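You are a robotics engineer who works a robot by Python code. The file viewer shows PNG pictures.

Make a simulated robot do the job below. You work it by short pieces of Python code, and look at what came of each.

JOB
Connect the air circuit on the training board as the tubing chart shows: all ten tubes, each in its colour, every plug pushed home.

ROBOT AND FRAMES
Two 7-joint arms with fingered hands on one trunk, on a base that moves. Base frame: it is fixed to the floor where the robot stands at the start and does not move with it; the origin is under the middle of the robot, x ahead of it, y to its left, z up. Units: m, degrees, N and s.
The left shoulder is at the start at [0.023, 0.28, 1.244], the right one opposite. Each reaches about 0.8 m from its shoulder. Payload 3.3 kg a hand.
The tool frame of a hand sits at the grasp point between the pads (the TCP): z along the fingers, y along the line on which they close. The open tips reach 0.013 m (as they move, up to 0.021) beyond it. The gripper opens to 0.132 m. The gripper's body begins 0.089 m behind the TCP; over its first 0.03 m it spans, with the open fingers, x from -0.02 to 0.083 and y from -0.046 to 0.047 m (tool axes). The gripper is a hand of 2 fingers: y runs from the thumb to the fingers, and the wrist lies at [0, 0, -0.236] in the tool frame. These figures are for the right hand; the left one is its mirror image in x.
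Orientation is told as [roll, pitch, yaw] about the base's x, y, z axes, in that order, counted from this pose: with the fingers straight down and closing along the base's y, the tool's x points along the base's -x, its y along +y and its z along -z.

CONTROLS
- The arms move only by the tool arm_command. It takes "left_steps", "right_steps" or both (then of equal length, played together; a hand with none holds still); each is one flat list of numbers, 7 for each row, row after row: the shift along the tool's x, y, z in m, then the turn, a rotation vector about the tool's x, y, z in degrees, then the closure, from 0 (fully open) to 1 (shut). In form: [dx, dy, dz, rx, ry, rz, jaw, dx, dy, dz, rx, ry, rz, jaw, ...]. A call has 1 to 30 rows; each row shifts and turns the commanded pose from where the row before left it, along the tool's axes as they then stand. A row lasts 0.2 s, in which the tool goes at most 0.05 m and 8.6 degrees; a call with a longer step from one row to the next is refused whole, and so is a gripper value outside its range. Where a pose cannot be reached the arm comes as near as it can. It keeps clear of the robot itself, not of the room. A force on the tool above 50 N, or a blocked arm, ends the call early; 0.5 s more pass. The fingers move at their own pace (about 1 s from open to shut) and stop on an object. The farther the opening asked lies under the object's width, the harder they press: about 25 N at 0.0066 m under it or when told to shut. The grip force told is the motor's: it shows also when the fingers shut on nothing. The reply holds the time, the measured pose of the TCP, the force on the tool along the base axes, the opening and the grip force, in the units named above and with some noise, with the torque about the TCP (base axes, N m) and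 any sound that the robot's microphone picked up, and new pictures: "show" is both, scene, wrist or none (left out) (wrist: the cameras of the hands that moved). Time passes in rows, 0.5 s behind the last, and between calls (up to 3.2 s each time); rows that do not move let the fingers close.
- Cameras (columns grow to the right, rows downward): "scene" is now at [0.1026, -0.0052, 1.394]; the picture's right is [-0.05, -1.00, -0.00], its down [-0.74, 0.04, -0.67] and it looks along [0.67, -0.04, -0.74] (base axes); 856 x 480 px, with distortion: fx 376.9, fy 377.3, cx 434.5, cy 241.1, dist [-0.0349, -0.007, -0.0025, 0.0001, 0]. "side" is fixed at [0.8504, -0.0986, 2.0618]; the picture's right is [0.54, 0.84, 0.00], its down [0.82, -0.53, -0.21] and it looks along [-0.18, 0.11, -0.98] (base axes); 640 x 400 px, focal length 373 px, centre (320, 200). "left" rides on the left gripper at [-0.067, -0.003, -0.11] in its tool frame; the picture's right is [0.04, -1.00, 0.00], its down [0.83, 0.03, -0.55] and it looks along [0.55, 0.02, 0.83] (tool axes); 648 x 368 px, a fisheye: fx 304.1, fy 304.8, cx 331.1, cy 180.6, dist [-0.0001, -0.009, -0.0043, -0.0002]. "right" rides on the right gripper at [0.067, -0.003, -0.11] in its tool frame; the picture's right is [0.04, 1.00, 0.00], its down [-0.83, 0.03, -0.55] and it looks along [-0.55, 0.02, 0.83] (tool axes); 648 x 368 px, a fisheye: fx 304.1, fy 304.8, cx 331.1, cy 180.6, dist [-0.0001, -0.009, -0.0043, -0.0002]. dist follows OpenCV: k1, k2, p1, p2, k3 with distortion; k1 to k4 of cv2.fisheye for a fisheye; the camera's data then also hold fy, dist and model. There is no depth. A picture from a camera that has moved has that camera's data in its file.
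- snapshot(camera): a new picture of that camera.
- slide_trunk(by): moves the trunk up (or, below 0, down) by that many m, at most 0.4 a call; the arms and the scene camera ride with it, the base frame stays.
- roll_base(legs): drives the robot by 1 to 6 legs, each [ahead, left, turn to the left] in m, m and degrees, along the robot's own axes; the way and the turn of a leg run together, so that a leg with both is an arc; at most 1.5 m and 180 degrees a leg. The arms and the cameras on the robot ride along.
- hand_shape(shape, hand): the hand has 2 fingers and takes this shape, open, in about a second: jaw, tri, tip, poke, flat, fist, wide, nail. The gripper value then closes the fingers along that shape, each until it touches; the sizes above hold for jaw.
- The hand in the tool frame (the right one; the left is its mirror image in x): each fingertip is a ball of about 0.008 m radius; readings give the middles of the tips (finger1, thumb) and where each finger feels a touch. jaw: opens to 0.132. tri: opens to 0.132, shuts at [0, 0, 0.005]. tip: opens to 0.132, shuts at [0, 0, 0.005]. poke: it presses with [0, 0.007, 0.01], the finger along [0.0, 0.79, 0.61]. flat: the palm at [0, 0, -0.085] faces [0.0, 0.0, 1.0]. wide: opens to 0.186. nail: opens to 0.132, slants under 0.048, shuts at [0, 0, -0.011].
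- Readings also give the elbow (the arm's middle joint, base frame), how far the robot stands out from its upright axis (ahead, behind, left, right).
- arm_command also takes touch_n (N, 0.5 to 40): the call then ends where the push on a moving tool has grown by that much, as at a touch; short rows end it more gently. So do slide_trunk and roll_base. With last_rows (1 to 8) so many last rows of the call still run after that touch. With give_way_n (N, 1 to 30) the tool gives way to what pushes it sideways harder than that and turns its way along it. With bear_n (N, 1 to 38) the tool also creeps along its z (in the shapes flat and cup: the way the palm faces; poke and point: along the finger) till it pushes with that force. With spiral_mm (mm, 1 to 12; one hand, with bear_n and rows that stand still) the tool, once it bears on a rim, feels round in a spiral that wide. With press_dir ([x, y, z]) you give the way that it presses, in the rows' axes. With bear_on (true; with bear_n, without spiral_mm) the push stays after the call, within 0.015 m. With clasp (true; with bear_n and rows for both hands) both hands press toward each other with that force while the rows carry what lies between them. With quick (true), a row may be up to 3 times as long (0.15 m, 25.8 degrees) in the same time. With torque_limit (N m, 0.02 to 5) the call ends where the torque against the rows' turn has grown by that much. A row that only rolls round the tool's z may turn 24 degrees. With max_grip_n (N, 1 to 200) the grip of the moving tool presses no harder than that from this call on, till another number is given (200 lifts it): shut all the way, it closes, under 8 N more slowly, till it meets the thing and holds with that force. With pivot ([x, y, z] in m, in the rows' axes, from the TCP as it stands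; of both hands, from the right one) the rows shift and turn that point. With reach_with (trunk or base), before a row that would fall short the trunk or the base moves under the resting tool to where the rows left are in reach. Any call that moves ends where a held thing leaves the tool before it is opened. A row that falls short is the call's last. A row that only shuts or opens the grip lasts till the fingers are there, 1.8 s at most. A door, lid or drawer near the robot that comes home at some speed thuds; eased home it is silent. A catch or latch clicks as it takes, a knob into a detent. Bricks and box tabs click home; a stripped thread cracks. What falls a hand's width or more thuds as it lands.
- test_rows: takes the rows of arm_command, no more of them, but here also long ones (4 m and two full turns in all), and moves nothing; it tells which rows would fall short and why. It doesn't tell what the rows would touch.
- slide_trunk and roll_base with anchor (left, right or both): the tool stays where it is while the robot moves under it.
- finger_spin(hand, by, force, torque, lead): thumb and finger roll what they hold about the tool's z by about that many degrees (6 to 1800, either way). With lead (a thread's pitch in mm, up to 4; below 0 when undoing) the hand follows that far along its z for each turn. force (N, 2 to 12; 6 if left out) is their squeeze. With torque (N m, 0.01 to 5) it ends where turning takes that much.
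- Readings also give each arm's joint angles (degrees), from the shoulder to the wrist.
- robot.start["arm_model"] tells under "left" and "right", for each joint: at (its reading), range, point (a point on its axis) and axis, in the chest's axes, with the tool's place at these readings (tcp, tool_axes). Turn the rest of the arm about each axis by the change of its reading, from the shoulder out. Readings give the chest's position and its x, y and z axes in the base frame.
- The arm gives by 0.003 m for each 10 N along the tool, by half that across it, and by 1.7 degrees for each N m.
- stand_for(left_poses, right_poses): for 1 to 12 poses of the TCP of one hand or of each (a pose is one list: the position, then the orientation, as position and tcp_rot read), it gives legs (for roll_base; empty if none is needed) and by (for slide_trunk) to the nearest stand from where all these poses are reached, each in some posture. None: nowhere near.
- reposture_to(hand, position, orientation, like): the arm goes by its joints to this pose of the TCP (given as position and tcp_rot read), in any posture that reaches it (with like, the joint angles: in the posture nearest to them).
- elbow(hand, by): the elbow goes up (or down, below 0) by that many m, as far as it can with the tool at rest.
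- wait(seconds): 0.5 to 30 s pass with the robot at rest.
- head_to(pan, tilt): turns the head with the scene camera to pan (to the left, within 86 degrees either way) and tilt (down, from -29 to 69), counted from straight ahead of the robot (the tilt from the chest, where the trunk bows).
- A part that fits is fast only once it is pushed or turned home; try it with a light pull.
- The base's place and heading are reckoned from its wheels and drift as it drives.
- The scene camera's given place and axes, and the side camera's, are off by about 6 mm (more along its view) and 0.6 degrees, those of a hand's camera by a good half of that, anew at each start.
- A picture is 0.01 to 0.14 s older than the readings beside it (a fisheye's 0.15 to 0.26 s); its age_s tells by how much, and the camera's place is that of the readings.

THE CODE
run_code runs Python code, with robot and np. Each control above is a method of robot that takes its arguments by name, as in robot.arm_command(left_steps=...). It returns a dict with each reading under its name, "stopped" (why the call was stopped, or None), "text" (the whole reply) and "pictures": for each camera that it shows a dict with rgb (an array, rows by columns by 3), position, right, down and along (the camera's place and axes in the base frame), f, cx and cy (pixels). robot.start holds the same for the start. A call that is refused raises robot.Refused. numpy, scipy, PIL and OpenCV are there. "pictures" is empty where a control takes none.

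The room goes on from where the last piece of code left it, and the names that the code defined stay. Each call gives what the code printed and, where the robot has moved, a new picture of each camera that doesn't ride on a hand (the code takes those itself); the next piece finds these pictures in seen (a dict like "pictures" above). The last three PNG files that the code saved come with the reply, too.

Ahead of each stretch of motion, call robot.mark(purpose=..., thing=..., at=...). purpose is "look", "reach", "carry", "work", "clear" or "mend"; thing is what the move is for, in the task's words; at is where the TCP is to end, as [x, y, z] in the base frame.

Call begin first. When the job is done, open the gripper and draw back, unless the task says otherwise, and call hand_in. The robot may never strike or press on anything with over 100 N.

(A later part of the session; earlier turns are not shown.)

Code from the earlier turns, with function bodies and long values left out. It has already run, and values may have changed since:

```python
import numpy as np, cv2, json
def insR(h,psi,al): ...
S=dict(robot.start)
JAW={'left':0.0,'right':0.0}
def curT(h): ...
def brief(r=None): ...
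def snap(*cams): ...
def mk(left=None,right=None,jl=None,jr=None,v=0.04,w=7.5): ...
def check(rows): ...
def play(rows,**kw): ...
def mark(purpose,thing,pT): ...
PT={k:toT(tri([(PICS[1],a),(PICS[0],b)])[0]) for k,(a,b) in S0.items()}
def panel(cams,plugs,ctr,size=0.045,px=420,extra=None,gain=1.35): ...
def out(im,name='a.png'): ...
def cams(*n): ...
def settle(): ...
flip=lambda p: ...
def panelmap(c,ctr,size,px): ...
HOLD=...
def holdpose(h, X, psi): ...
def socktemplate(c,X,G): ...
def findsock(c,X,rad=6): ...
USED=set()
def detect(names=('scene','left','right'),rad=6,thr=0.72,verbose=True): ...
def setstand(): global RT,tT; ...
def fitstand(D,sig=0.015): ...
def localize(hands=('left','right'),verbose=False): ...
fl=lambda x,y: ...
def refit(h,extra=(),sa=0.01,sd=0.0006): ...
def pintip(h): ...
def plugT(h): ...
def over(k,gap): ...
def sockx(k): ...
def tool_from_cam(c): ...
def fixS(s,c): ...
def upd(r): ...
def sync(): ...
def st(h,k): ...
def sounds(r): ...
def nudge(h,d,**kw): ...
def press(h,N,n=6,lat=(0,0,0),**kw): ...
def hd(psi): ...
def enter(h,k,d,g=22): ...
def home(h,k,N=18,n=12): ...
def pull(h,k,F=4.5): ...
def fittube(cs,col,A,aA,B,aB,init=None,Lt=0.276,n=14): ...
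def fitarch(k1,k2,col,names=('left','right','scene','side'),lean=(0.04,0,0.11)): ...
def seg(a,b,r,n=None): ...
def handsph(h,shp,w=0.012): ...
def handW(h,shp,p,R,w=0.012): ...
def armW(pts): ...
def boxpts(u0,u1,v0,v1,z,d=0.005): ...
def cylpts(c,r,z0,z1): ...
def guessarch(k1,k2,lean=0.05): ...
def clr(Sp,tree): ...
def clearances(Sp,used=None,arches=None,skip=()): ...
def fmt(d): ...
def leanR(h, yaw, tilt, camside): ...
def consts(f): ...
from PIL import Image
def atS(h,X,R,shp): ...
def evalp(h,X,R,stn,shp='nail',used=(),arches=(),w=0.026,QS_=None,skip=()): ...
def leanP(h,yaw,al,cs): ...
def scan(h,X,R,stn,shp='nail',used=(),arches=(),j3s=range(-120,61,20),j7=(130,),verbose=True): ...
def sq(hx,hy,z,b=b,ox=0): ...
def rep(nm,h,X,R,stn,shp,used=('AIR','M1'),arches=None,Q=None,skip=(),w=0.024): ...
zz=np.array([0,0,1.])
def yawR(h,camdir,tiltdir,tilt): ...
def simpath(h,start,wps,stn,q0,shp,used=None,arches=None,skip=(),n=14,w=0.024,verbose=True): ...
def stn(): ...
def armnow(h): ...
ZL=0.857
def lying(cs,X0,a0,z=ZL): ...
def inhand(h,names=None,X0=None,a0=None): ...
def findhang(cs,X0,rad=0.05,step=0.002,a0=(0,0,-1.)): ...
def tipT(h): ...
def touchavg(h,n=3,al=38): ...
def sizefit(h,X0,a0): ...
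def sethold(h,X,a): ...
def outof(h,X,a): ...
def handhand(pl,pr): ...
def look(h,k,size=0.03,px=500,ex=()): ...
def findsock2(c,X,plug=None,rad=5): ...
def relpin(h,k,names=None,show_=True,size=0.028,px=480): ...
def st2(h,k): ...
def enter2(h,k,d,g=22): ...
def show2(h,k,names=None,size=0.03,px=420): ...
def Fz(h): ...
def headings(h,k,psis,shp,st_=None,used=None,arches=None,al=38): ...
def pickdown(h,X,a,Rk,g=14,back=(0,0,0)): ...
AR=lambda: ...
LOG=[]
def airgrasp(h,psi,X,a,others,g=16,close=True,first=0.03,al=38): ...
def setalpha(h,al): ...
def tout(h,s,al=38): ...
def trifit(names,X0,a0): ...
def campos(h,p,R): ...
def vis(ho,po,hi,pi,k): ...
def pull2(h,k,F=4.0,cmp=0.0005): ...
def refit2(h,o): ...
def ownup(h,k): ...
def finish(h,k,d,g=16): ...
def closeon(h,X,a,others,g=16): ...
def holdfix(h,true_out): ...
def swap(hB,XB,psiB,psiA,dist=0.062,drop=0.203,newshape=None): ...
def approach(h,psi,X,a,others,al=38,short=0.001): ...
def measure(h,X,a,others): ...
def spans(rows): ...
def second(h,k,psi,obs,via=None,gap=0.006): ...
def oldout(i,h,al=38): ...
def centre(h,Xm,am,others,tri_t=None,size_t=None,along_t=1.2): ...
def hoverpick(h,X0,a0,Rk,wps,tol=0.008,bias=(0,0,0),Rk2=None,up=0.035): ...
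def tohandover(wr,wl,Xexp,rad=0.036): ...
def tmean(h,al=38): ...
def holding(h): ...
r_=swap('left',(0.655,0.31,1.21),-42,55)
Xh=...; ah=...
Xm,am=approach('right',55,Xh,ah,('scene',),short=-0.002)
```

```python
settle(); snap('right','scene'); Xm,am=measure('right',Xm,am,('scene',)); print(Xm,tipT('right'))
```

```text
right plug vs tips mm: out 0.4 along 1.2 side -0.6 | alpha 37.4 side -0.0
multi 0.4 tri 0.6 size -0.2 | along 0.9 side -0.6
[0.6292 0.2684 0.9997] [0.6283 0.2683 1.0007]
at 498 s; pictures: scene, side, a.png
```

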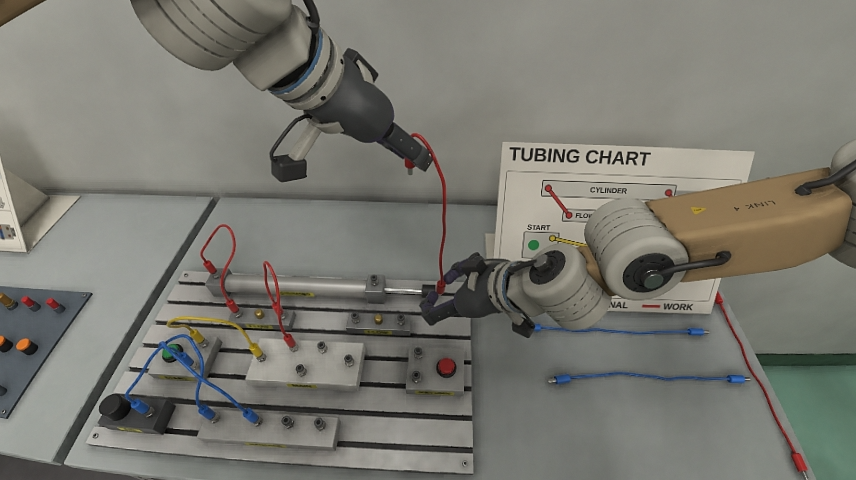

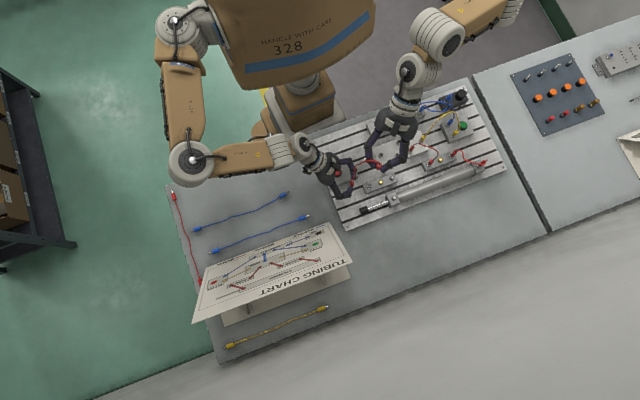

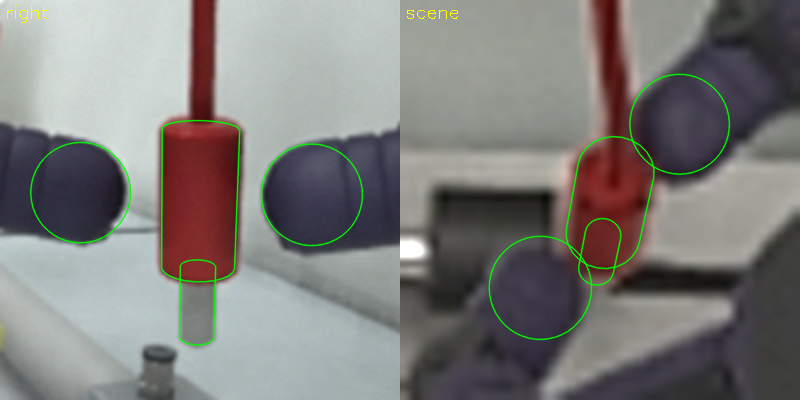

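```python
m=closeon('right',Xm,am,('scene',)); print(LOG[-1],tout('left',S)); holdfix('right',m*1.5-0.7)
wr=[holdpose('right',(0.63,0.315,0.975),55),holdpose('right',over('FRo',0.006),55)]
wl=[holdpose('left',(0.69,0.38,1.10),-36),holdpose('left',(0.70,0.405,0.99),-33)]
vis('left',wl[-1],'right',wr[-1],'FRo')
q=simpath('left',curT('left'),wl,stn(),S['left_joint angles'],'jaw',n=4,w=0.012,arches=AR())
rows=mk(right=wr,left=wl,v=0.024,w=5); check(rows); spans(rows)
```

```text
right touch out [[1.2, 0.5], [1.0, 0.9]] mean 0.9 apart 23.8 g 15.9
closed: out 1.5 along 0.9 side 0.2
right HOLD [-0.0006 -0.0007 -0.0105] [ 0.606 -0.006  0.795]
('right', 'red', 'nail', 0.4, -0.2, 1.5, 0.9) out [-1.8 -0.4] al [-1.3 -0.2] apart 23.9 g 16.8
right HOLD [-0.0001 -0.0008 -0.0113] [ 0.606 -0.006  0.795]
vis [33. 33. 33.] dist 0.20 bearing -76 off-axis 44 vert -30
[0.655 0.309 1.213] e0.000 [108  15 -80  96 -71  -5  37] | H wall 308 chart 231 board 300 plugs 293 tubes 229 | A wall 376 chart 402 board 424 plugs 393 tubes 302
[0.68  0.359 1.149] e0.000 [ 97  22 -81  98 -68 -13  31] | H wall 287 chart 223 board 235 plugs 219 tubes 150 | A wall 358 chart 380 board 366 plugs 343 tubes 239
[0.693 0.389 1.076] e0.000 [ 84  26 -78  97 -64 -22  21] | H wall 274 chart 219 board 162 plugs 145 tubes 73 | A wall 349 chart 360 board 301 plugs 268 tubes 162
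[0.699 0.405 0.993] e0.000 [ 69  27 -75  91 -55 -30   6] | H wall 268 chart 216 board 80 plugs 63 tubes 6 | A wall 346 chart 339 board 229 plugs 185 tubes 80
13 rows: every row is in reach
left fingertips at the last pose, as now bent (base frame): [[0.764, 0.241, 0.99], [0.779, 0.258, 0.991]]
right fingertips at the last pose, as now bent (base frame): [[0.682, 0.205, 0.926], [0.698, 0.188, 0.926]]
span [219, 211, 201, 191, 181, 171, 161, 152, 143, 135, 126, 120, 116] min hh 0.049
at 499 s; pictures: scene, side
```

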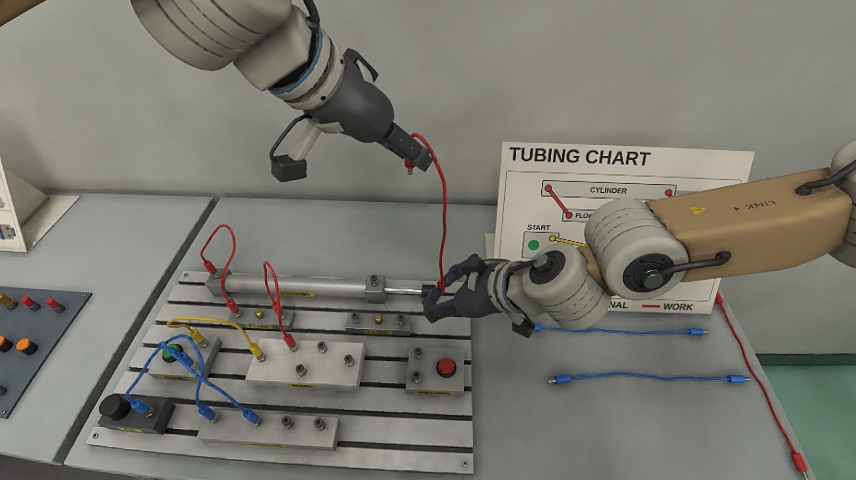

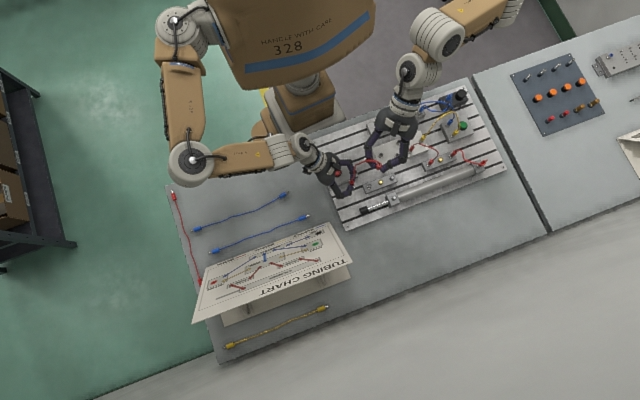

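```python
wl=[holdpose('left',(0.685,0.365,1.08),-30),holdpose('left',(0.698,0.388,0.985),-26),holdpose('left',over('CR',0.006),-26)]
for X_ in ((0.62,0.31,1.0),(0.615,0.305,1.005),(0.64,0.29,1.0)): vis('right',holdpose('right',X_,55),'left',wl[-1],'CR')
wr=[holdpose('right',(0.615,0.305,1.005),55)]
q=simpath('left',curT('left'),wl,stn(),S['left_joint angles'],'jaw',n=5,w=0.012,arches=AR())
rows=mk(right=wr,left=wl,v=0.024,w=5); check(rows); spans(rows)
mark('carry','red tube',wl[-1][0])
play(rows); settle(); snap('left','right','scene','side'); print(tout('left',S),'|',tout('right',S)); refit2('left','right')
d=relpin('left','CR')
```

```text
vis [8. 6. 2.] dist 0.26 bearing 51 off-axis 11 vert -9
vis [8. 7. 3.] dist 0.26 bearing 51 off-axis 12 vert -9
vis [ 0.  0. -2.] dist 0.26 bearing 58 off-axis 10 vert -8
[0.655 0.309 1.213] e0.000 [108  15 -80  96 -71  -5  37] | H wall 308 chart 231 board 300 plugs 293 tubes 229 | A wall 376 chart 402 board 424 plugs 393 tubes 302
[0.671 0.34  1.152] e0.000 [ 99  18 -82  99 -70 -15  38] | H wall 297 chart 215 board 239 plugs 226 tubes 166 | A wall 370 chart 375 board 379 plugs 351 tubes 250
[0.684 0.364 1.088] e0.000 [ 88  20 -81  99 -67 -26  35] | H wall 284 chart 204 board 175 plugs 158 tubes 105 | A wall 365 chart 351 board 323 plugs 285 tubes 186
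[0.694 0.383 1.021] e0.000 [ 75  22 -78  95 -61 -35  24] | H wall 274 chart 200 board 108 plugs 91 tubes 51 | A wall 359 chart 330 board 257 plugs 217 tubes 119
[0.699 0.391 0.952] e0.000 [ 62  22 -74  88 -49 -40   6] | H wall 270 chart 192 board 39 plugs 22 tubes 27 | A wall 355 chart 309 board 188 plugs 148 tubes 55
14 rows: every row is in reach
left fingertips at the last pose, as now bent (base frame): [[0.762, 0.227, 0.949], [0.775, 0.245, 0.949]]
right fingertips at the last pose, as now bent (base frame): [[0.658, 0.178, 1.004], [0.674, 0.16, 1.004]]
span [217, 203, 187, 171, 156, 143, 131, 121, 114, 111, 111, 114, 118, 121] min hh 0.054
out [-1.8  0.1] al [-0.1 -0.2] apart 23.9 g 16.5 | out [0.9 0.2] al [2.2 3.2] apart 23.8 g 15.7
left plug vs tips mm: out -14.5 along -4.9 side -0.8 | alpha 36.3 side -0.2
left HOLD [-0.0093 -0.0011 -0.0085] [-0.592 -0.004  0.806]
  left score 0.87 sock shift [-0.2 -1.1  0.7] lateral -0.9 up 3.5 bearing -29
  right score 0.75 sock shift [ 0.8 -0.5  0.2] lateral -22.8 up 8.2 bearing 56
left CR pin-socket [-18.2  11.   14.9] +- [0.4 0.3 0.5] model [-12.2   6.8  10.3] axis [ 0.028 -0.015 -0.999]
at 504 s; pictures: scene, side, a.png
```

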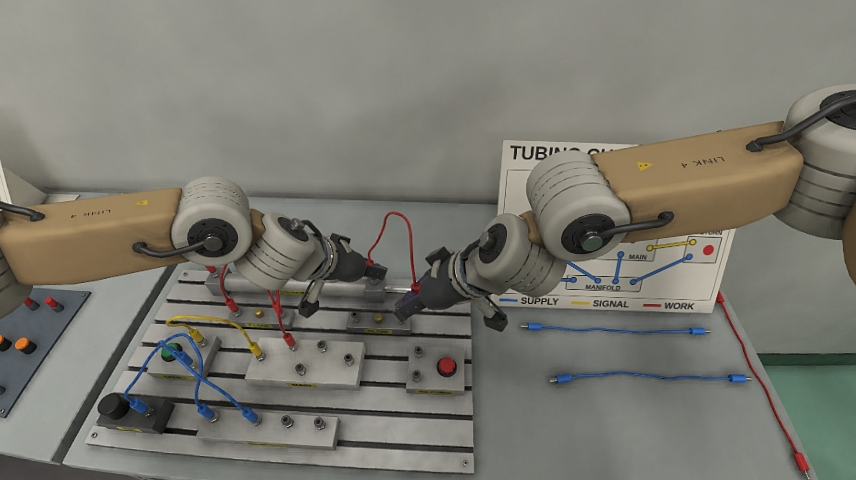

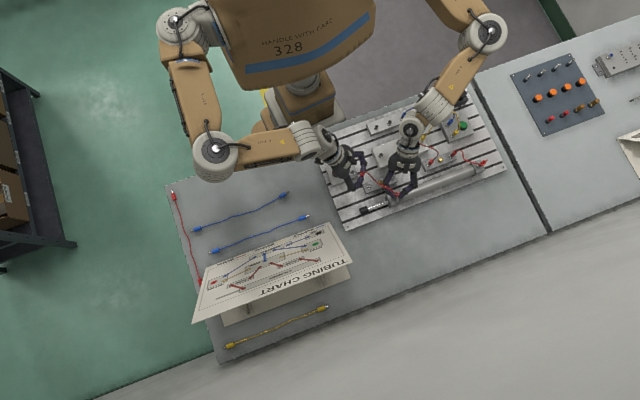

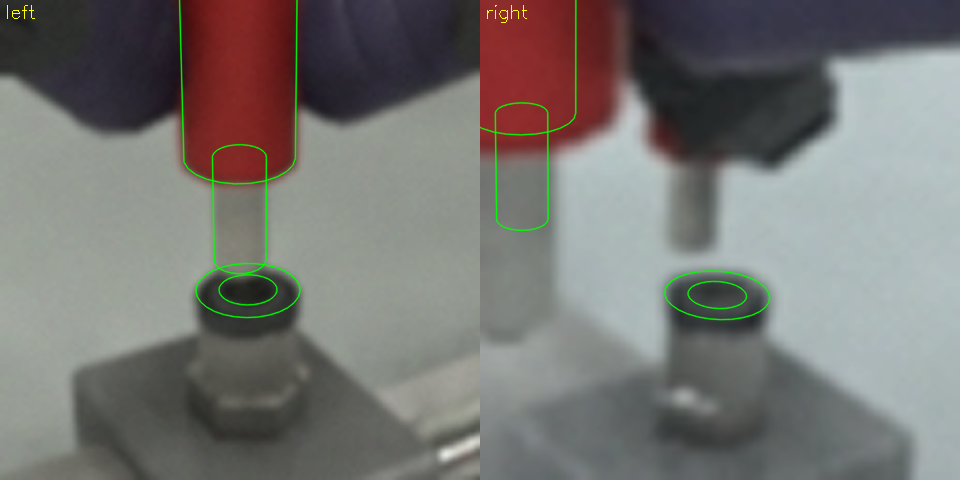

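```python
HOLD['left']=(np.array([-0.0015,0,0.003]),np.array([-0.619,-0.004,0.786]))
import inspect
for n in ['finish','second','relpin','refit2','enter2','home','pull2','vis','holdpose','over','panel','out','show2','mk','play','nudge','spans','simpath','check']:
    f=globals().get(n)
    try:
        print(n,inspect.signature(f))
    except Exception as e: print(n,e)
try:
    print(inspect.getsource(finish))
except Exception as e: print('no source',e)
print(HOLD)
print(USED)
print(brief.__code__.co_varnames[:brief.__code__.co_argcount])
```

```text
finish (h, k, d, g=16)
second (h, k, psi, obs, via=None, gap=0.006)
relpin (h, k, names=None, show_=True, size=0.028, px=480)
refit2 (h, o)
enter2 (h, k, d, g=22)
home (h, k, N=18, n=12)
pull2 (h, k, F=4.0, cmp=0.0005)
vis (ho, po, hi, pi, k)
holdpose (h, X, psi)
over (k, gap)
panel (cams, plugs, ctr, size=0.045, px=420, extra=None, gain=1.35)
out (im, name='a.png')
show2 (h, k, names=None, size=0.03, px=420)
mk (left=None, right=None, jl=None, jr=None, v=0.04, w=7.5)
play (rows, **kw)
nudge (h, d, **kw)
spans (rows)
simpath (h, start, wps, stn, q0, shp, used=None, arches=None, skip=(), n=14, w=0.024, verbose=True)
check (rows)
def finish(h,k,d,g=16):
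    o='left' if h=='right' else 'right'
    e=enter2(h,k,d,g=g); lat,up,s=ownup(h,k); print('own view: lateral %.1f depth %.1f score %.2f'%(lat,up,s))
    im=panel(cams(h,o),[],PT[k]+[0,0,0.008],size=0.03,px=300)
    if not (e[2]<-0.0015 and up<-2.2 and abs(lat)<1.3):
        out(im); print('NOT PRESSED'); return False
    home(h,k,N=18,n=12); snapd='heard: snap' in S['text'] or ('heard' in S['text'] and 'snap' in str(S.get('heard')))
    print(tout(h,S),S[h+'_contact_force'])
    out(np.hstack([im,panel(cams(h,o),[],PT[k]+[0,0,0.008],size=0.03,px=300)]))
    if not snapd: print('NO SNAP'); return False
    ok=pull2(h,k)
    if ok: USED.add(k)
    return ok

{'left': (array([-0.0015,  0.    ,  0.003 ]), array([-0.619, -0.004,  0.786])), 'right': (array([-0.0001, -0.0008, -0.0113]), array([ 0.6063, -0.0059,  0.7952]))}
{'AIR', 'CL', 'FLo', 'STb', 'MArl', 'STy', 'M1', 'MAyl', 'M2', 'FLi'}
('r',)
at 504 s; pictures: none, as the robot has not moved
```

```python
snap('left','right','scene','side')
brief()
print('model pin-socket',(pintip('left')-PT['CR'])*1e3)
show2('left','CR',names=('left','right'),size=0.028,px=480)
```

```text
t 503.7 stopped: None
left T [0.6973 0.3916 0.9519] z [ 0.55 -0.27 -0.79] F [-1.1, 0.2, 0.4] w 0.0088 g 16.5 q [ 76  23 -97  91 -41 -32  21]
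right T [0.6184 0.3127 0.993 ] z [ 0.35  0.5  -0.79] F [0.5, 0.0, 0.1] w 0.0091 g 15.7 q [  90   15 -108  105  -41  -27   30]
model pin-socket [-1.5353  0.4403  6.0894]
at 504 s; pictures: a.png
```

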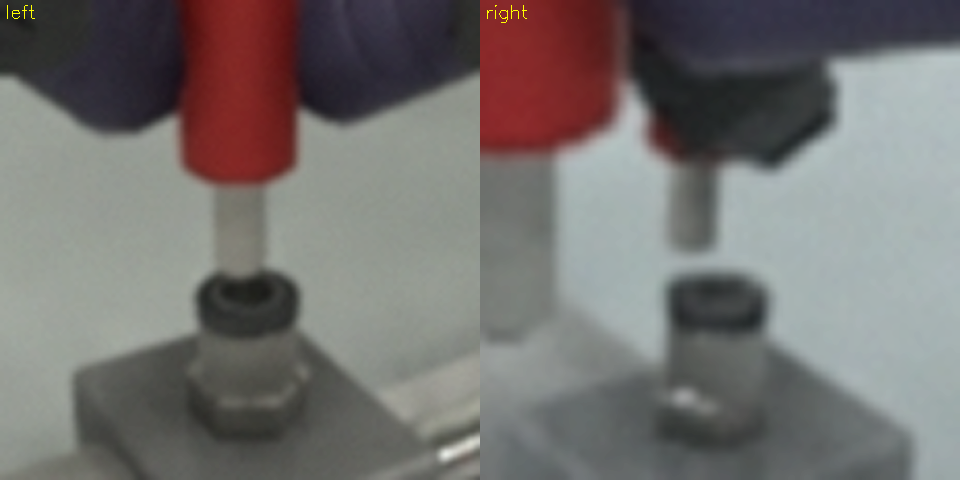

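```python
ok=finish('left','CR',np.array([-0.0021,0.0021,0.006]),g=16); print(ok, tout('left',S))
```

```text
STOP stopped in row 10 (left hand): the force on the tool changed by as much as was asked; the commanded pose now lies on the row's line, as far along as the tool got
left CR pin-socket [ 1.3 -0.1 -3.9] F [-0.  -0.3 -3.2] g 16.1 w 0.0089 touch [[-0.0006, 0.0057, 0.0047], [-0.0011, -0.0057, 0.0034]] heard None
own view: lateral -0.0 depth -5.4 score 0.79
heard snap None
left pin-socket mm [  2.7  -1.6 -13.5] F [-0.6173  0.8343 12.65  ] w 0.0104 g 15.7 touch [[-0.0009, 0.0064, 0.0025], [-0.0019, -0.0065, 0.0029]]
out [-1.1 -2.1] al [ 0.6 -0.3] apart 22.9 g 15.7 [-1.2, -0.1, 14.1]
pull CR F0 14.1 -> -1.4 heard None
False out [-0.  -1.3] al [ 2.1 -0.9] apart 22.9 g 16.4
at 511 s; pictures: scene, side, a.png, b.png
```

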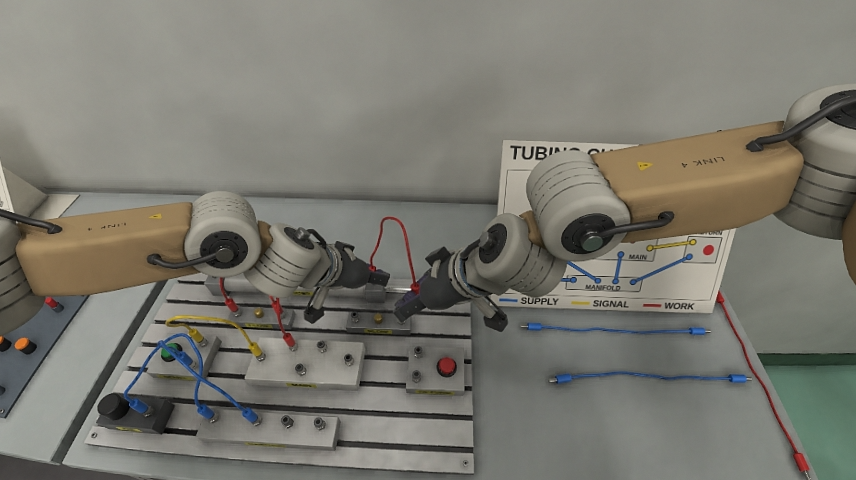

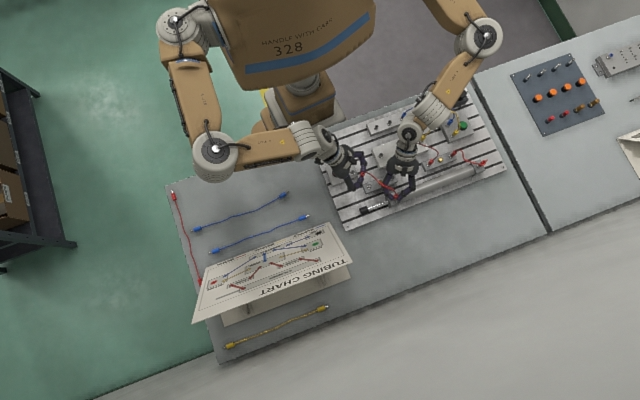

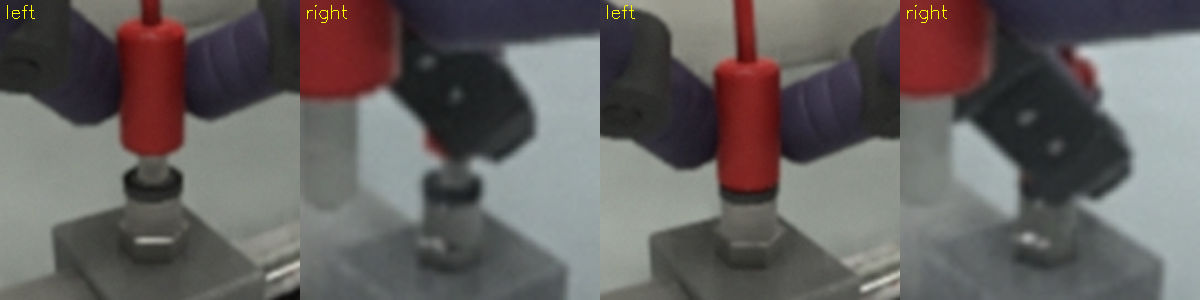

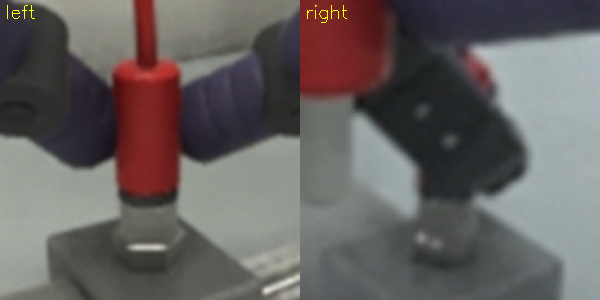

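```python
nudge('left',zz*0.0012,v=0.004); print('heard' in S['text'],Fz('left'),tout('left',S)); snap('left','right')
out(panel(cams('left','right'),[],PT['CR']+[0,0,0.008],size=0.03,px=300))
pl=curT('left'); pr=holdpose('right',over('FRo',0.006),55)
print(pl[0],pr[0],curT('right')[0])
for X,psi in [((0.69,0.40,0.99),-26),((0.685,0.398,0.985),-30),((0.68,0.40,0.99),-35),((0.68,0.41,0.99),-45),((0.675,0.40,0.995),-45)]:
    po=(np.array(X),insR('left',psi,38)); print(X,psi,'hh %.3f'%handhand(po,pr),fmt(clearances(handW('left','jaw',*po,0.022),list(USED),AR())))
    JAW_=JAW['left']; JAW['left']=0.8; vis('left',po,'right',pr,'FRo'); JAW['left']=JAW_
```

```text
False -3.3999999999999995 out [-0.7 -1. ] al [ 1.3 -1. ] apart 22.9 g 16.0
[0.6998 0.3892 0.9341] [0.6361 0.3428 0.9176] [0.6185 0.3127 0.9941]
(0.69, 0.4, 0.99) -26 hh 0.036 wall 277 chart 207 board 77 plugs 61 tubes 27
vis [33. 33. 33.] dist 0.19 bearing -67 off-axis 44 vert -31
(0.685, 0.398, 0.985) -30 hh 0.035 wall 281 chart 208 board 72 plugs 57 tubes 20
vis [33. 33. 33.] dist 0.19 bearing -68 off-axis 41 vert -29
(0.68, 0.4, 0.99) -35 hh 0.038 wall 285 chart 214 board 77 plugs 62 tubes 13
vis [33. 33. 33.] dist 0.20 bearing -70 off-axis 38 vert -27
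(0.68, 0.41, 0.99) -45 hh 0.056 wall 278 chart 225 board 77 plugs 64 tubes -10
vis [33. 33. 33.] dist 0.22 bearing -77 off-axis 35 vert -23
(0.675, 0.4, 0.995) -45 hh 0.046 wall 283 chart 218 board 82 plugs 67 tubes -1
vis [33. 33. 33.] dist 0.21 bearing -75 off-axis 35 vert -25
at 511 s; pictures: scene, side, a.png
```

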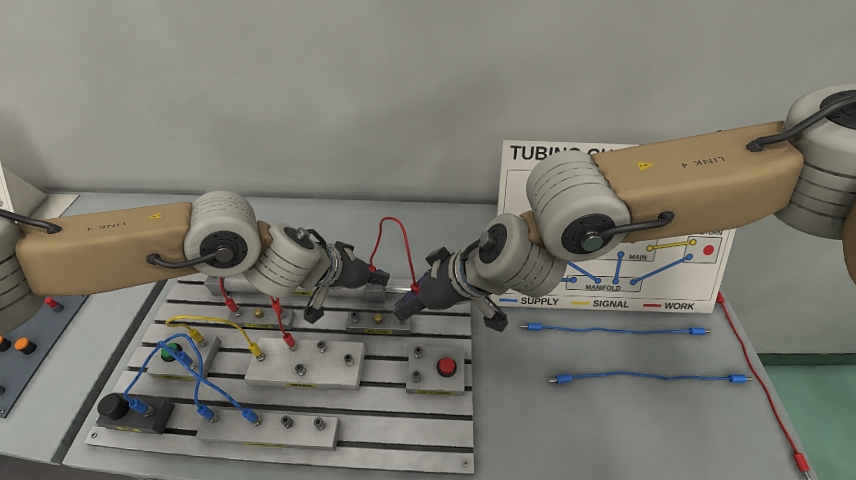

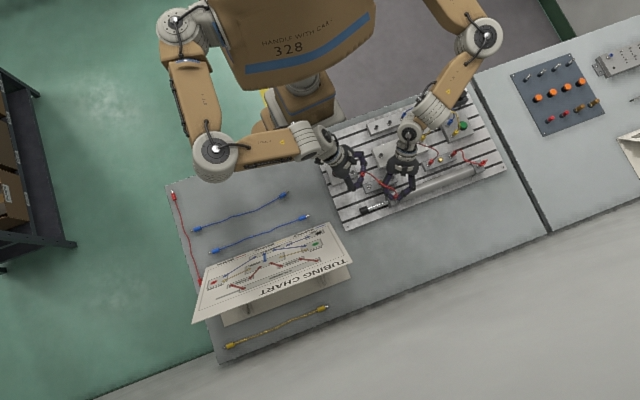

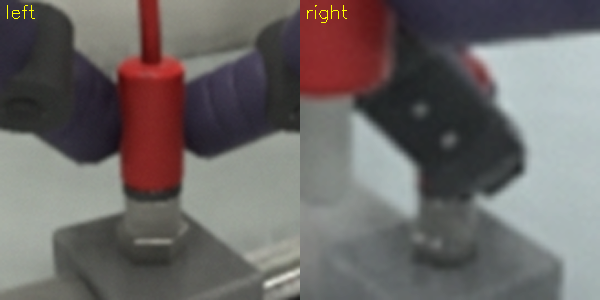

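```python
USED.add('CR')
for X,psi,al in [((0.686,0.398,0.985),-30,30),((0.686,0.398,0.98),-30,26),((0.684,0.40,0.975),-30,28),((0.684,0.40,0.985),-26,28)]:
    po=(np.array(X),insR('left',psi,al)); print(X,psi,al,'hh %.3f'%handhand(po,pr),fmt(clearances(handW('left','jaw',*po,0.022),list(USED),AR())))
    JAW_=JAW['left']; JAW['left']=0.8; vis('left',po,'right',pr,'FRo'); JAW['left']=JAW_
print(curT('left'))
r=simpath('right',curT('right'),[holdpose('right',over('FRo',0.031),55),holdpose('right',over('FRo',-0.012),55)],stn(),S['right_joint angles'],'nail',list(USED),AR(),skip=('FRo',),n=5,w=0.012)
```

```text
(0.686, 0.398, 0.985) -30 30 hh 0.034 wall 280 chart 206 board 72 plugs 30 tubes 27
vis [33. 33. 33.] dist 0.20 bearing -70 off-axis 38 vert -27
(0.686, 0.398, 0.98) -30 26 hh 0.034 wall 280 chart 205 board 66 plugs 26 tubes 30
vis [33. 33. 33.] dist 0.20 bearing -72 off-axis 36 vert -25
(0.684, 0.4, 0.975) -30 28 hh 0.036 wall 282 chart 207 board 62 plugs 22 tubes 25
vis [33. 33. 33.] dist 0.19 bearing -70 off-axis 36 vert -24
(0.684, 0.4, 0.985) -26 28 hh 0.033 wall 283 chart 207 board 71 plugs 31 tubes 36
vis [33. 33. 33.] dist 0.20 bearing -68 off-axis 38 vert -27
(array([0.6998, 0.3892, 0.9341]), array([[ 0.7095, -0.4352,  0.5543],
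       [-0.3392, -0.9003, -0.2727],
       [ 0.6177,  0.0055, -0.7864]]))
[0.619 0.313 0.994] e0.000 [ 79  18 -92 103 -52 -31  22] | H wall 327 chart 137 board 108 plugs 98 tubes 170 | A wall 370 chart 232 board 227 plugs 237 tubes 287
[0.629 0.331 0.974] e0.000 [ 70  14 -83  95 -54 -34  11] | H wall 317 chart 133 board 85 plugs 87 tubes 152 | A wall 357 chart 215 board 204 plugs 213 tubes 261
[0.636 0.342 0.951] e0.000 [ 63  12 -78  89 -52 -37   1] | H wall 310 chart 129 board 62 plugs 72 tubes 143 | A wall 350 chart 199 board 181 plugs 188 tubes 242
[0.636 0.343 0.927] e0.000 [ 57  11 -74  85 -48 -38  -7] | H wall 310 chart 122 board 40 plugs 57 tubes 144 | A wall 350 chart 186 board 156 plugs 165 tubes 233
[0.636 0.343 0.9  ] e0.000 [ 52  11 -72  81 -43 -39 -16] | H wall 310 chart 115 board 20 plugs 41 tubes 146 | A wall 354 chart 174 board 129 plugs 139 tubes 226
at 511 s; pictures: none, as the robot has not moved
```

```python
pl,Rl=curT('left')
obs=[(pl-0.011*hd(-26)+0.008*zz,Rl),(np.array([0.685,0.399,0.98]),insR('left',-28,29))]
d=second('right','FRo',55,obs)
```

```text
out [1.1 1.4] al [2.4 1.2] apart 24.6 g 15.7
right plug vs tips mm: out 0.8 along 0.8 side -0.3 | alpha 37.4 side -1.1
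right HOLD [ 0.0002 -0.0008 -0.0111] [ 0.607 -0.019  0.795]
  right score 0.86 sock shift [ 1.9 -0.9  0.5] lateral 0.2 up 3.0 bearing 57
  left score 0.92 sock shift [ 0.2 -0.8  0.7] lateral 0.3 up 3.5 bearing -70
right FRo pin-socket [-0.2 -0.9  4. ] +- [0.3 0.4 0.4] model [ 0.9 -2.8  5. ] axis [ 0.01  -0.008 -1.   ]
at 515 s; pictures: scene, side, a.png
```

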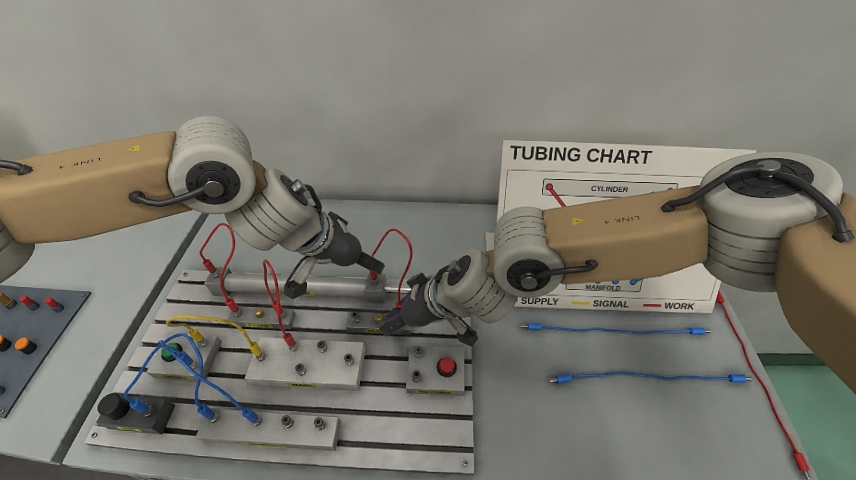

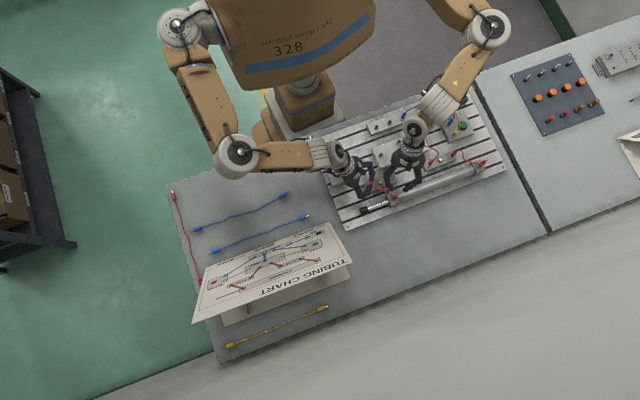

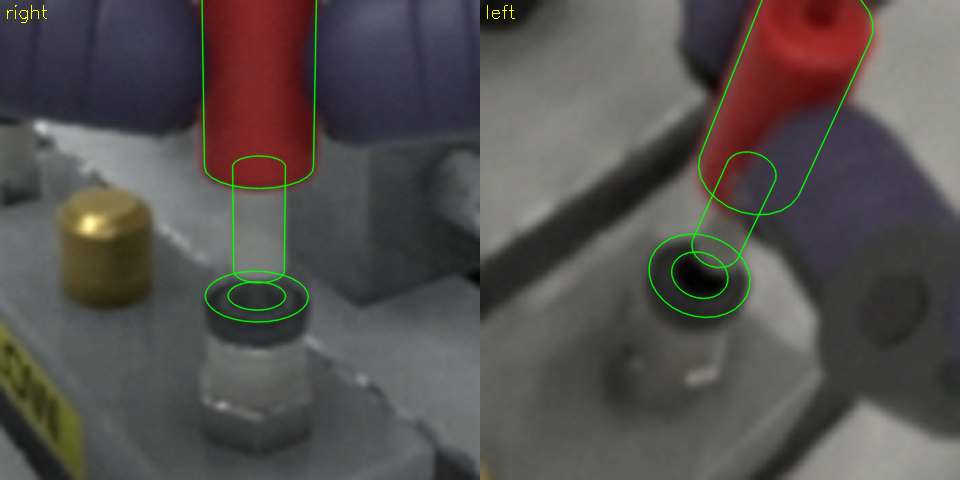

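```python
ok=finish('right','FRo',d,g=17); print(ok, tout('right',S))
```

```text
STOP stopped in row 8 (right hand): the force on the tool changed by as much as was asked; the commanded pose now lies on the row's line, as far along as the tool got
right FRo pin-socket [-1.1  1.6 -4.1] F [ 0.  -1.2 -1.5] g 17.0 w 0.0084 touch [[0.0013, 0.0058, -0.0089], [0.0011, -0.0071, -0.0086]] heard None
own view: lateral -0.0 depth -4.3 score 0.90
heard snap None
right pin-socket mm [  1.8   1.  -16.1] F [ 0.4317 -1.1779 11.63  ] w 0.0108 g 17.0 touch [[0.0033, 0.0043, -0.0078], [0.0018, -0.0078, -0.0092]]
out [1.  0.9] al [6.  3.5] apart 24.0 g 17.0 [-0.1, -1.4, 14.9]
pull FRo F0 14.9 -> -2.4 heard None
True out [0.2 0.8] al [2.7 1.2] apart 23.4 g 16.9
at 522 s; pictures: scene, side, a.png, b.png
```

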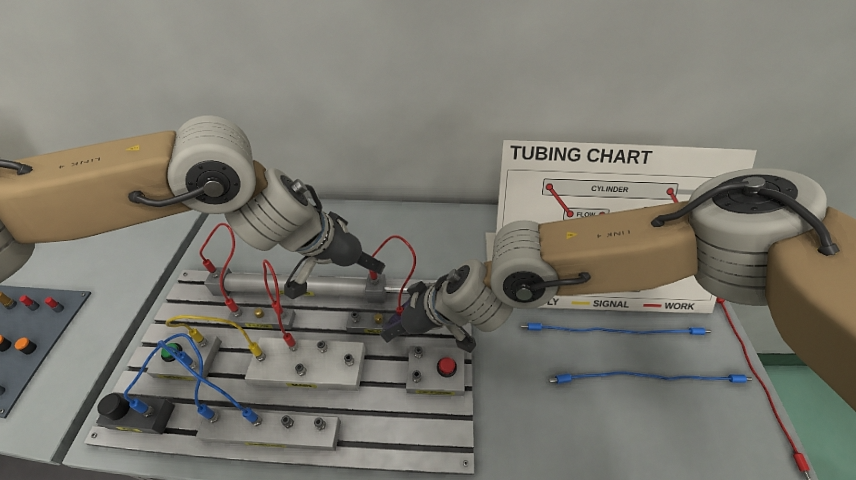

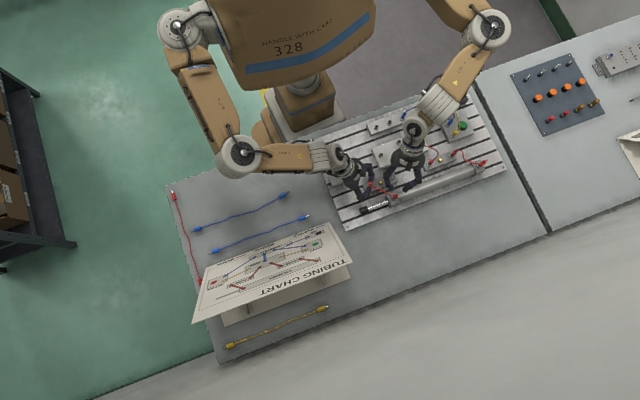

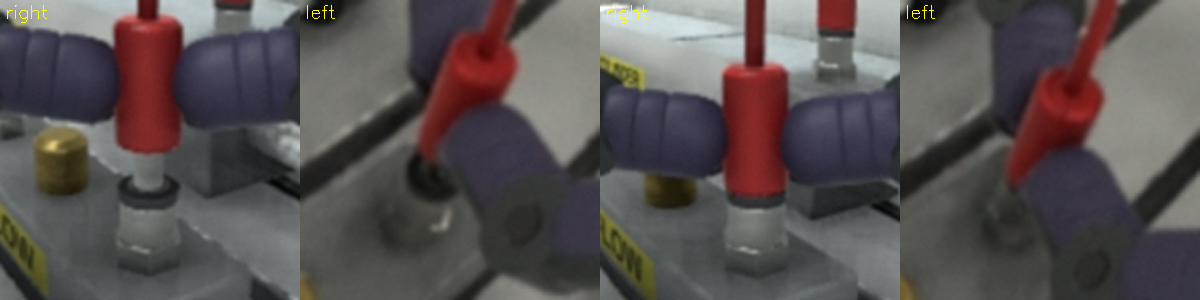

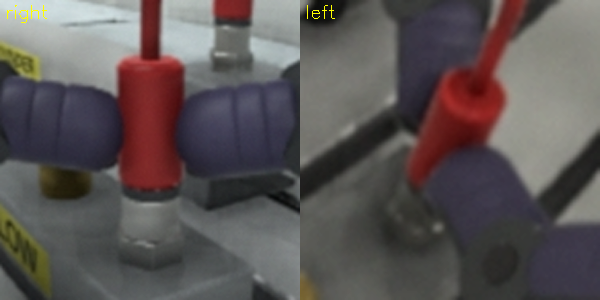

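```python
snap('scene','side','left','right')
for n in ['wr','wl','XB','Xexp','wps']:
    v_=globals().get(n); 
    try: print(n,[ (np.round(x[0],3),np.round(x[1][:,2],2)) for x in v_])
    except Exception: print(n,v_)
ims=fitarch('CR','FRo','red',names=('scene','side','left'),lean=(0.04,-0.02,0.11))
X0,a0=lying(cams('scene','side'),np.array([0.427,-0.276,ZL]),np.array([-1.,0,0])); print(X0,a0)
out(panel(cams('scene','side'),[(X0,a0)],X0,size=0.06,px=400))
Image.fromarray(ims[0]).save('b.png')
headings('left','FRi',[-40,-25,-10,5,20],'jaw')
headings('right','FRi',[30,45,60,75,90],'nail')
headings('right','MArr',[30,45,60,75,90,100],'nail')
headings('left','MArr',[-25,-10,5,20],'jaw')
```

```text
wr [(array([0.618, 0.311, 0.996]), array([ 0.34,  0.5 , -0.8 ]))]
wl [(array([0.684, 0.365, 1.083]), array([ 0.53, -0.31, -0.79])), (array([0.697, 0.388, 0.988]), array([ 0.55, -0.27, -0.79])), (array([0.699, 0.391, 0.952]), array([ 0.55, -0.27, -0.79]))]
XB [0.532  0.0371 0.9314]
Xexp None
wps [(array([0.795, 0.515, 0.96 ]), array([ 0.02,  0.27, -0.96])), (array([0.8 , 0.45, 1.1 ]), array([ 0.08,  0.4 , -0.91])), (array([0.795, 0.44 , 1.2  ]), array([ 0.09,  0.43, -0.9 ])), (array([0.775, 0.52 , 1.245]), array([ 0.03,  0.42, -0.91]))]
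apex [0.6809 0.3303 1.0412] max u 0.7031102762939211
[ 0.4266 -0.2793  0.857 ] [-1.     -0.0061  0.    ]
left FRi -40 e0.000 [ 53  36 -75 100 -42 -32 -11] | H board 19 plugs 20 tubes -10 | A tubes 38 chart 367
left FRi -25 e0.000 [ 51  33 -75 104 -42 -48   4] | H board 16 plugs 35 tubes 5 | A tubes 56 chart 354
left FRi -10 e0.000 [ 53  26 -78 103 -50 -61  26] | H board 14 plugs 36 tubes 25 | A tubes 80 chart 335
left FRi 5 e0.000 [ 63  14 -88  95 -73 -64  69] | H board 14 plugs 28 tubes 29 | A tubes 94 chart 311
left FRi 20 e0.000 [  80   -3 -114   86  -79  -45  111] | H board 14 plugs 21 tubes 18 | A tubes 121 chart 284
right FRi 30 e0.000 [ 50 -12 -77  61 -28 -58  -5] | H board 14 plugs 9 tubes 8 | A tubes 96 chart 228
right FRi 45 e0.000 [ 53  -7 -77  64 -34 -46 -13] | H board 18 plugs 19 tubes 13 | A tubes 72 chart 203
right FRi 60 e0.000 [ 56  -5 -77  61 -39 -31 -22] | H board 15 plugs 19 tubes 3 | A tubes 49 chart 180
right FRi 75 e0.000 [ 61  -6 -80  51 -43 -14 -32] | H board 11 plugs 4 tubes -7 | A tubes 26 chart 158
right FRi 90 e0.000 [ 70 -13 -96  33 -42  14 -38] | H board 9 plugs -7 tubes -16 | A tubes 7 chart 130
right MArr 30 e0.000 [ 45 -19 -80  64 -21 -68  -8] | H board 21 plugs 12 tubes 19 | A tubes 132 chart 289
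right MArr 45 e0.000 [ 48 -14 -78  68 -31 -57 -13] | H board 21 plugs 10 tubes 28 | A tubes 125 chart 261
right MArr 60 e0.000 [ 52 -10 -77  67 -39 -43 -19] | H board 21 plugs 10 tubes 34 | A tubes 107 chart 235
right MArr 75 e0.000 [ 57  -9 -79  62 -43 -26 -27] | H board 21 plugs 15 tubes 38 | A tubes 78 chart 212
right MArr 90 e0.000 [ 63 -12 -84  49 -47  -7 -37] | H board 21 plugs 21 tubes 39 | A tubes 48 chart 194
right MArr 100 e0.000 [ 70 -18 -97  37 -45  13 -40] | H board 21 plugs 24 tubes 19 | A tubes 29 chart 186
left MArr -25 e0.000 [ 46  46 -74 121 -41 -51   6] | H board 20 plugs -1 tubes -6 | A tubes 62 chart 425
left MArr -10 e0.000 [ 53  37 -82 121 -57 -65  40] | H board 20 plugs 3 tubes 5 | A tubes 82 chart 407
left MArr 5 e0.000 [  85    9 -123  116  -77  -56  114] | H board 20 plugs 11 tubes 14 | A tubes 104 chart 379
left MArr 20 e0.000 [  90   -7 -130  110  -81  -41  141] | H board 20 plugs 18 tubes 23 | A tubes 128 chart 356
at 522 s; pictures: a.png, b.png
```

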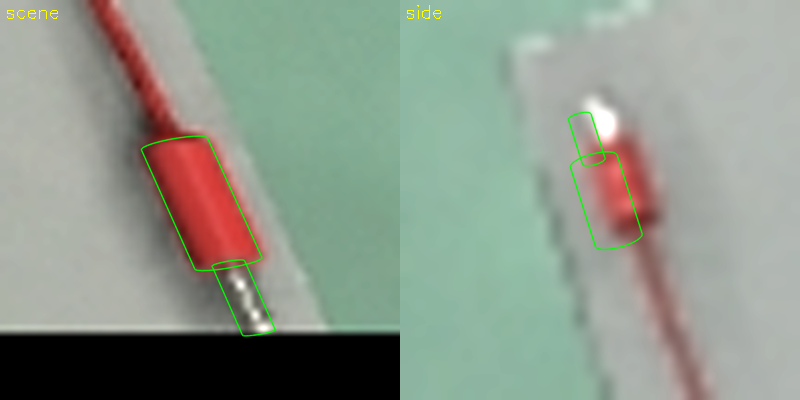

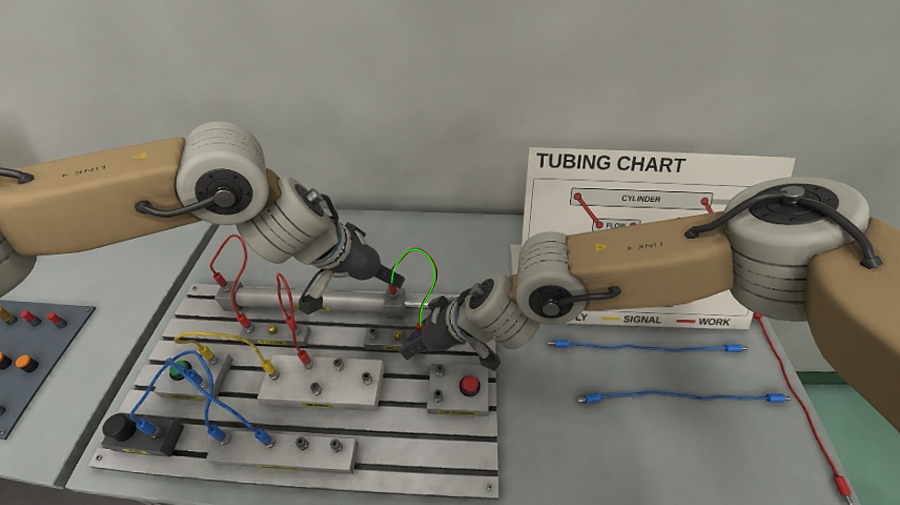

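```python
pr,Rr=curT('right')
Rk=yawR('right',180,0,6)
X0=np.array([0.4268,-0.277,ZL])
wps=[(pr-0.016*hd(55)+0.012*zz,Rr),(np.array([0.585,0.27,0.975]),insR('right',52,34)),(np.array([0.51,0.04,1.0]),insR('right',28,20)),(np.array([0.44,-0.21,0.95]),yawR('right',184,0,8))]
Xk=atS('right',X0+.002*zz,Rk,'nail')
q=simpath('right',(pr,Rr),wps+[(Xk+0.035*zz,Rk),(Xk,Rk)],stn(),S['right_joint angles'],'nail',list(USED),AR(),skip=('FRo',),n=12)
print('lift')
wr=[(np.array([0.47,-0.262,0.95]),yawR('right',184,5,10)),(np.array([0.53,-0.22,1.10]),insR('right',18,14)),(np.array([0.54,-0.10,1.21]),insR('right',35,18)),(np.array([0.53,0.12,1.245]),insR('right',48,21)),(np.array([0.52,0.245,1.245]),insR('right',55,22))]
q=simpath('right',(Xk,Rk),wr,stn(),q,'nail',list(USED),AR(),n=10,w=0.012)
print(LOG)
```

```text
[0.636 0.343 0.898] e0.000 [ 65  10 -94  82 -36 -30   1] | H wall 307 chart 112 board 16 plugs 41 tubes 9 | A wall 357 chart 174 board 128 plugs 138 tubes 84
[0.605 0.301 0.947] e0.000 [ 63  19 -81 101 -54 -39  10] | H wall 338 chart 118 board 64 plugs 49 tubes 42 | A wall 375 chart 221 board 186 plugs 199 tubes 150
[0.578 0.256 0.979] e0.000 [ 70  23 -82 115 -69 -39  32] | H wall 367 chart 142 board 83 plugs 86 tubes 86 | A wall 399 chart 260 board 235 plugs 250 tubes 206
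[0.556 0.196 0.989] e0.000 [ 79  29 -89 128 -74 -36  51] | H wall 393 chart 164 board 101 plugs 125 tubes 144 | A wall 398 chart 277 board 271 plugs 290 tubes 254
[0.535 0.126 0.997] e0.000 [ 87  38 -96 139 -76 -31  65] | H wall 419 chart 189 board 146 plugs 179 tubes 206 | A wall 409 chart 305 board 310 plugs 333 tubes 305
[0.515 0.058 1.   ] e0.004 [ 123   33 -147  144  -37  -29   65] | H wall 444 chart 211 board 191 plugs 236 tubes 265 | A wall 431 chart 327 board 343 plugs 371 tubes 348
[ 0.495 -0.008  0.998] e0.012 [ 125   52 -147  144  -47  -22   59] | H wall 468 chart 231 board 236 plugs 292 tubes 323 | A wall 460 chart 327 board 375 plugs 408 tubes 387
[ 0.475 -0.076  0.989] e0.008 [ 129   74 -147  144  -62  -19   51] | H wall 482 chart 247 board 284 plugs 349 tubes 382 | A wall 480 chart 339 board 407 plugs 450 tubes 438
[ 0.456 -0.144  0.973] e0.000 [  92   94 -104  140  -74  -18   39] | H wall 495 chart 257 board 333 plugs 406 tubes 444 | A wall 504 chart 351 board 436 plugs 490 tubes 487
[ 0.441 -0.203  0.953] e0.000 [ 64 102 -86 130 -62 -14  26] | H wall 505 chart 262 board 378 plugs 457 tubes 499 | A wall 513 chart 346 board 466 plugs 527 tubes 531
[ 0.43  -0.262  0.913] e0.000 [ 43 103 -81 115 -45  -8  15] | H wall 512 chart 259 board 422 plugs 508 tubes 557 | A wall 519 chart 330 board 472 plugs 532 tubes 540
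[ 0.428 -0.276  0.848] e0.000 [ 26  94 -77 103 -32  -8  11] | H wall 514 chart 238 board 426 plugs 519 tubes 579 | A wall 520 chart 300 board 472 plugs 532 tubes 540
lift
[ 0.428 -0.276  0.848] e0.000 [ 18  94 -70 103 -31  -8  11] | H wall 514 chart 238 board 430 plugs 522 tubes 582 | A wall 520 chart 300 board 472 plugs 532 tubes 540
[ 0.461 -0.266  0.928] e0.000 [ 19 104 -59 113 -39  -4  15] | H wall 486 chart 236 board 434 plugs 514 tubes 554 | A wall 500 chart 321 board 472 plugs 532 tubes 540
[ 0.497 -0.25   1.009] e0.000 [ 21 110 -44 118 -50   4  17] | H wall 456 chart 241 board 448 plugs 514 tubes 531 | A wall 474 chart 336 board 472 plugs 532 tubes 540
[ 0.528 -0.225  1.088] e0.000 [ 15 116 -24 118 -57  15  16] | H wall 429 chart 251 board 468 plugs 522 tubes 515 | A wall 449 chart 353 board 472 plugs 532 tubes 540
[ 0.536 -0.177  1.158] e0.000 [ 14 123 -10 122 -58  26  16] | H wall 425 chart 274 board 472 plugs 517 tubes 495 | A wall 444 chart 385 board 472 plugs 532 tubes 540
[ 0.54  -0.103  1.209] e0.000 [ 10 129   6 126 -55  34  24] | H wall 415 chart 292 board 455 plugs 491 tubes 452 | A wall 443 chart 414 board 472 plugs 532 tubes 540
[ 0.538 -0.021  1.23 ] e0.000 [  3 134  21 131 -48  36  37] | H wall 412 chart 302 board 421 plugs 450 tubes 399 | A wall 445 chart 428 board 472 plugs 532 tubes 536
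[0.533 0.068 1.243] e0.000 [ -7 142  39 132 -41  35  52] | H wall 413 chart 311 board 387 plugs 409 tubes 345 | A wall 448 chart 438 board 472 plugs 532 tubes 496
[0.528 0.156 1.245] e0.000 [-30 147  71 128 -55  31  60] | H wall 416 chart 315 board 361 plugs 372 tubes 297 | A wall 451 chart 441 board 472 plugs 532 tubes 458
[0.52  0.245 1.245] e0.037 [-46 147  91 125 -63  25  61] | H wall 419 chart 321 board 351 plugs 351 tubes 262 | A wall 449 chart 438 board 472 plugs 532 tubes 448
[('left', 'red', 'jaw', np.float64(2.5), np.float64(-2.1), np.float64(0.3), np.float64(0.3)), ('right', 'red', 'nail', np.float64(2.5), np.float64(1.2), np.float64(1.4), np.float64(3.9)), ('left', 'yellow', 'jaw', 1.2, 0.1, 2.2, 0.1), ('right', 'yellow', 'jaw', -1.0, -0.8, 0.1, -0.3), ('left', 'blue', 'jaw', 2.4, 0.8, -0.1, -0.6), ('right', 'blue', 'nail', -0.0, -1.8, -1.3, 0.9), ('left', 'red', 'jaw', 0.0, -1.7, -1.1, -0.8), ('right', 'red', 'nail', 0.4, -0.2, 1.5, 0.9)]
at 522 s; pictures: none, as the robot has not moved
```

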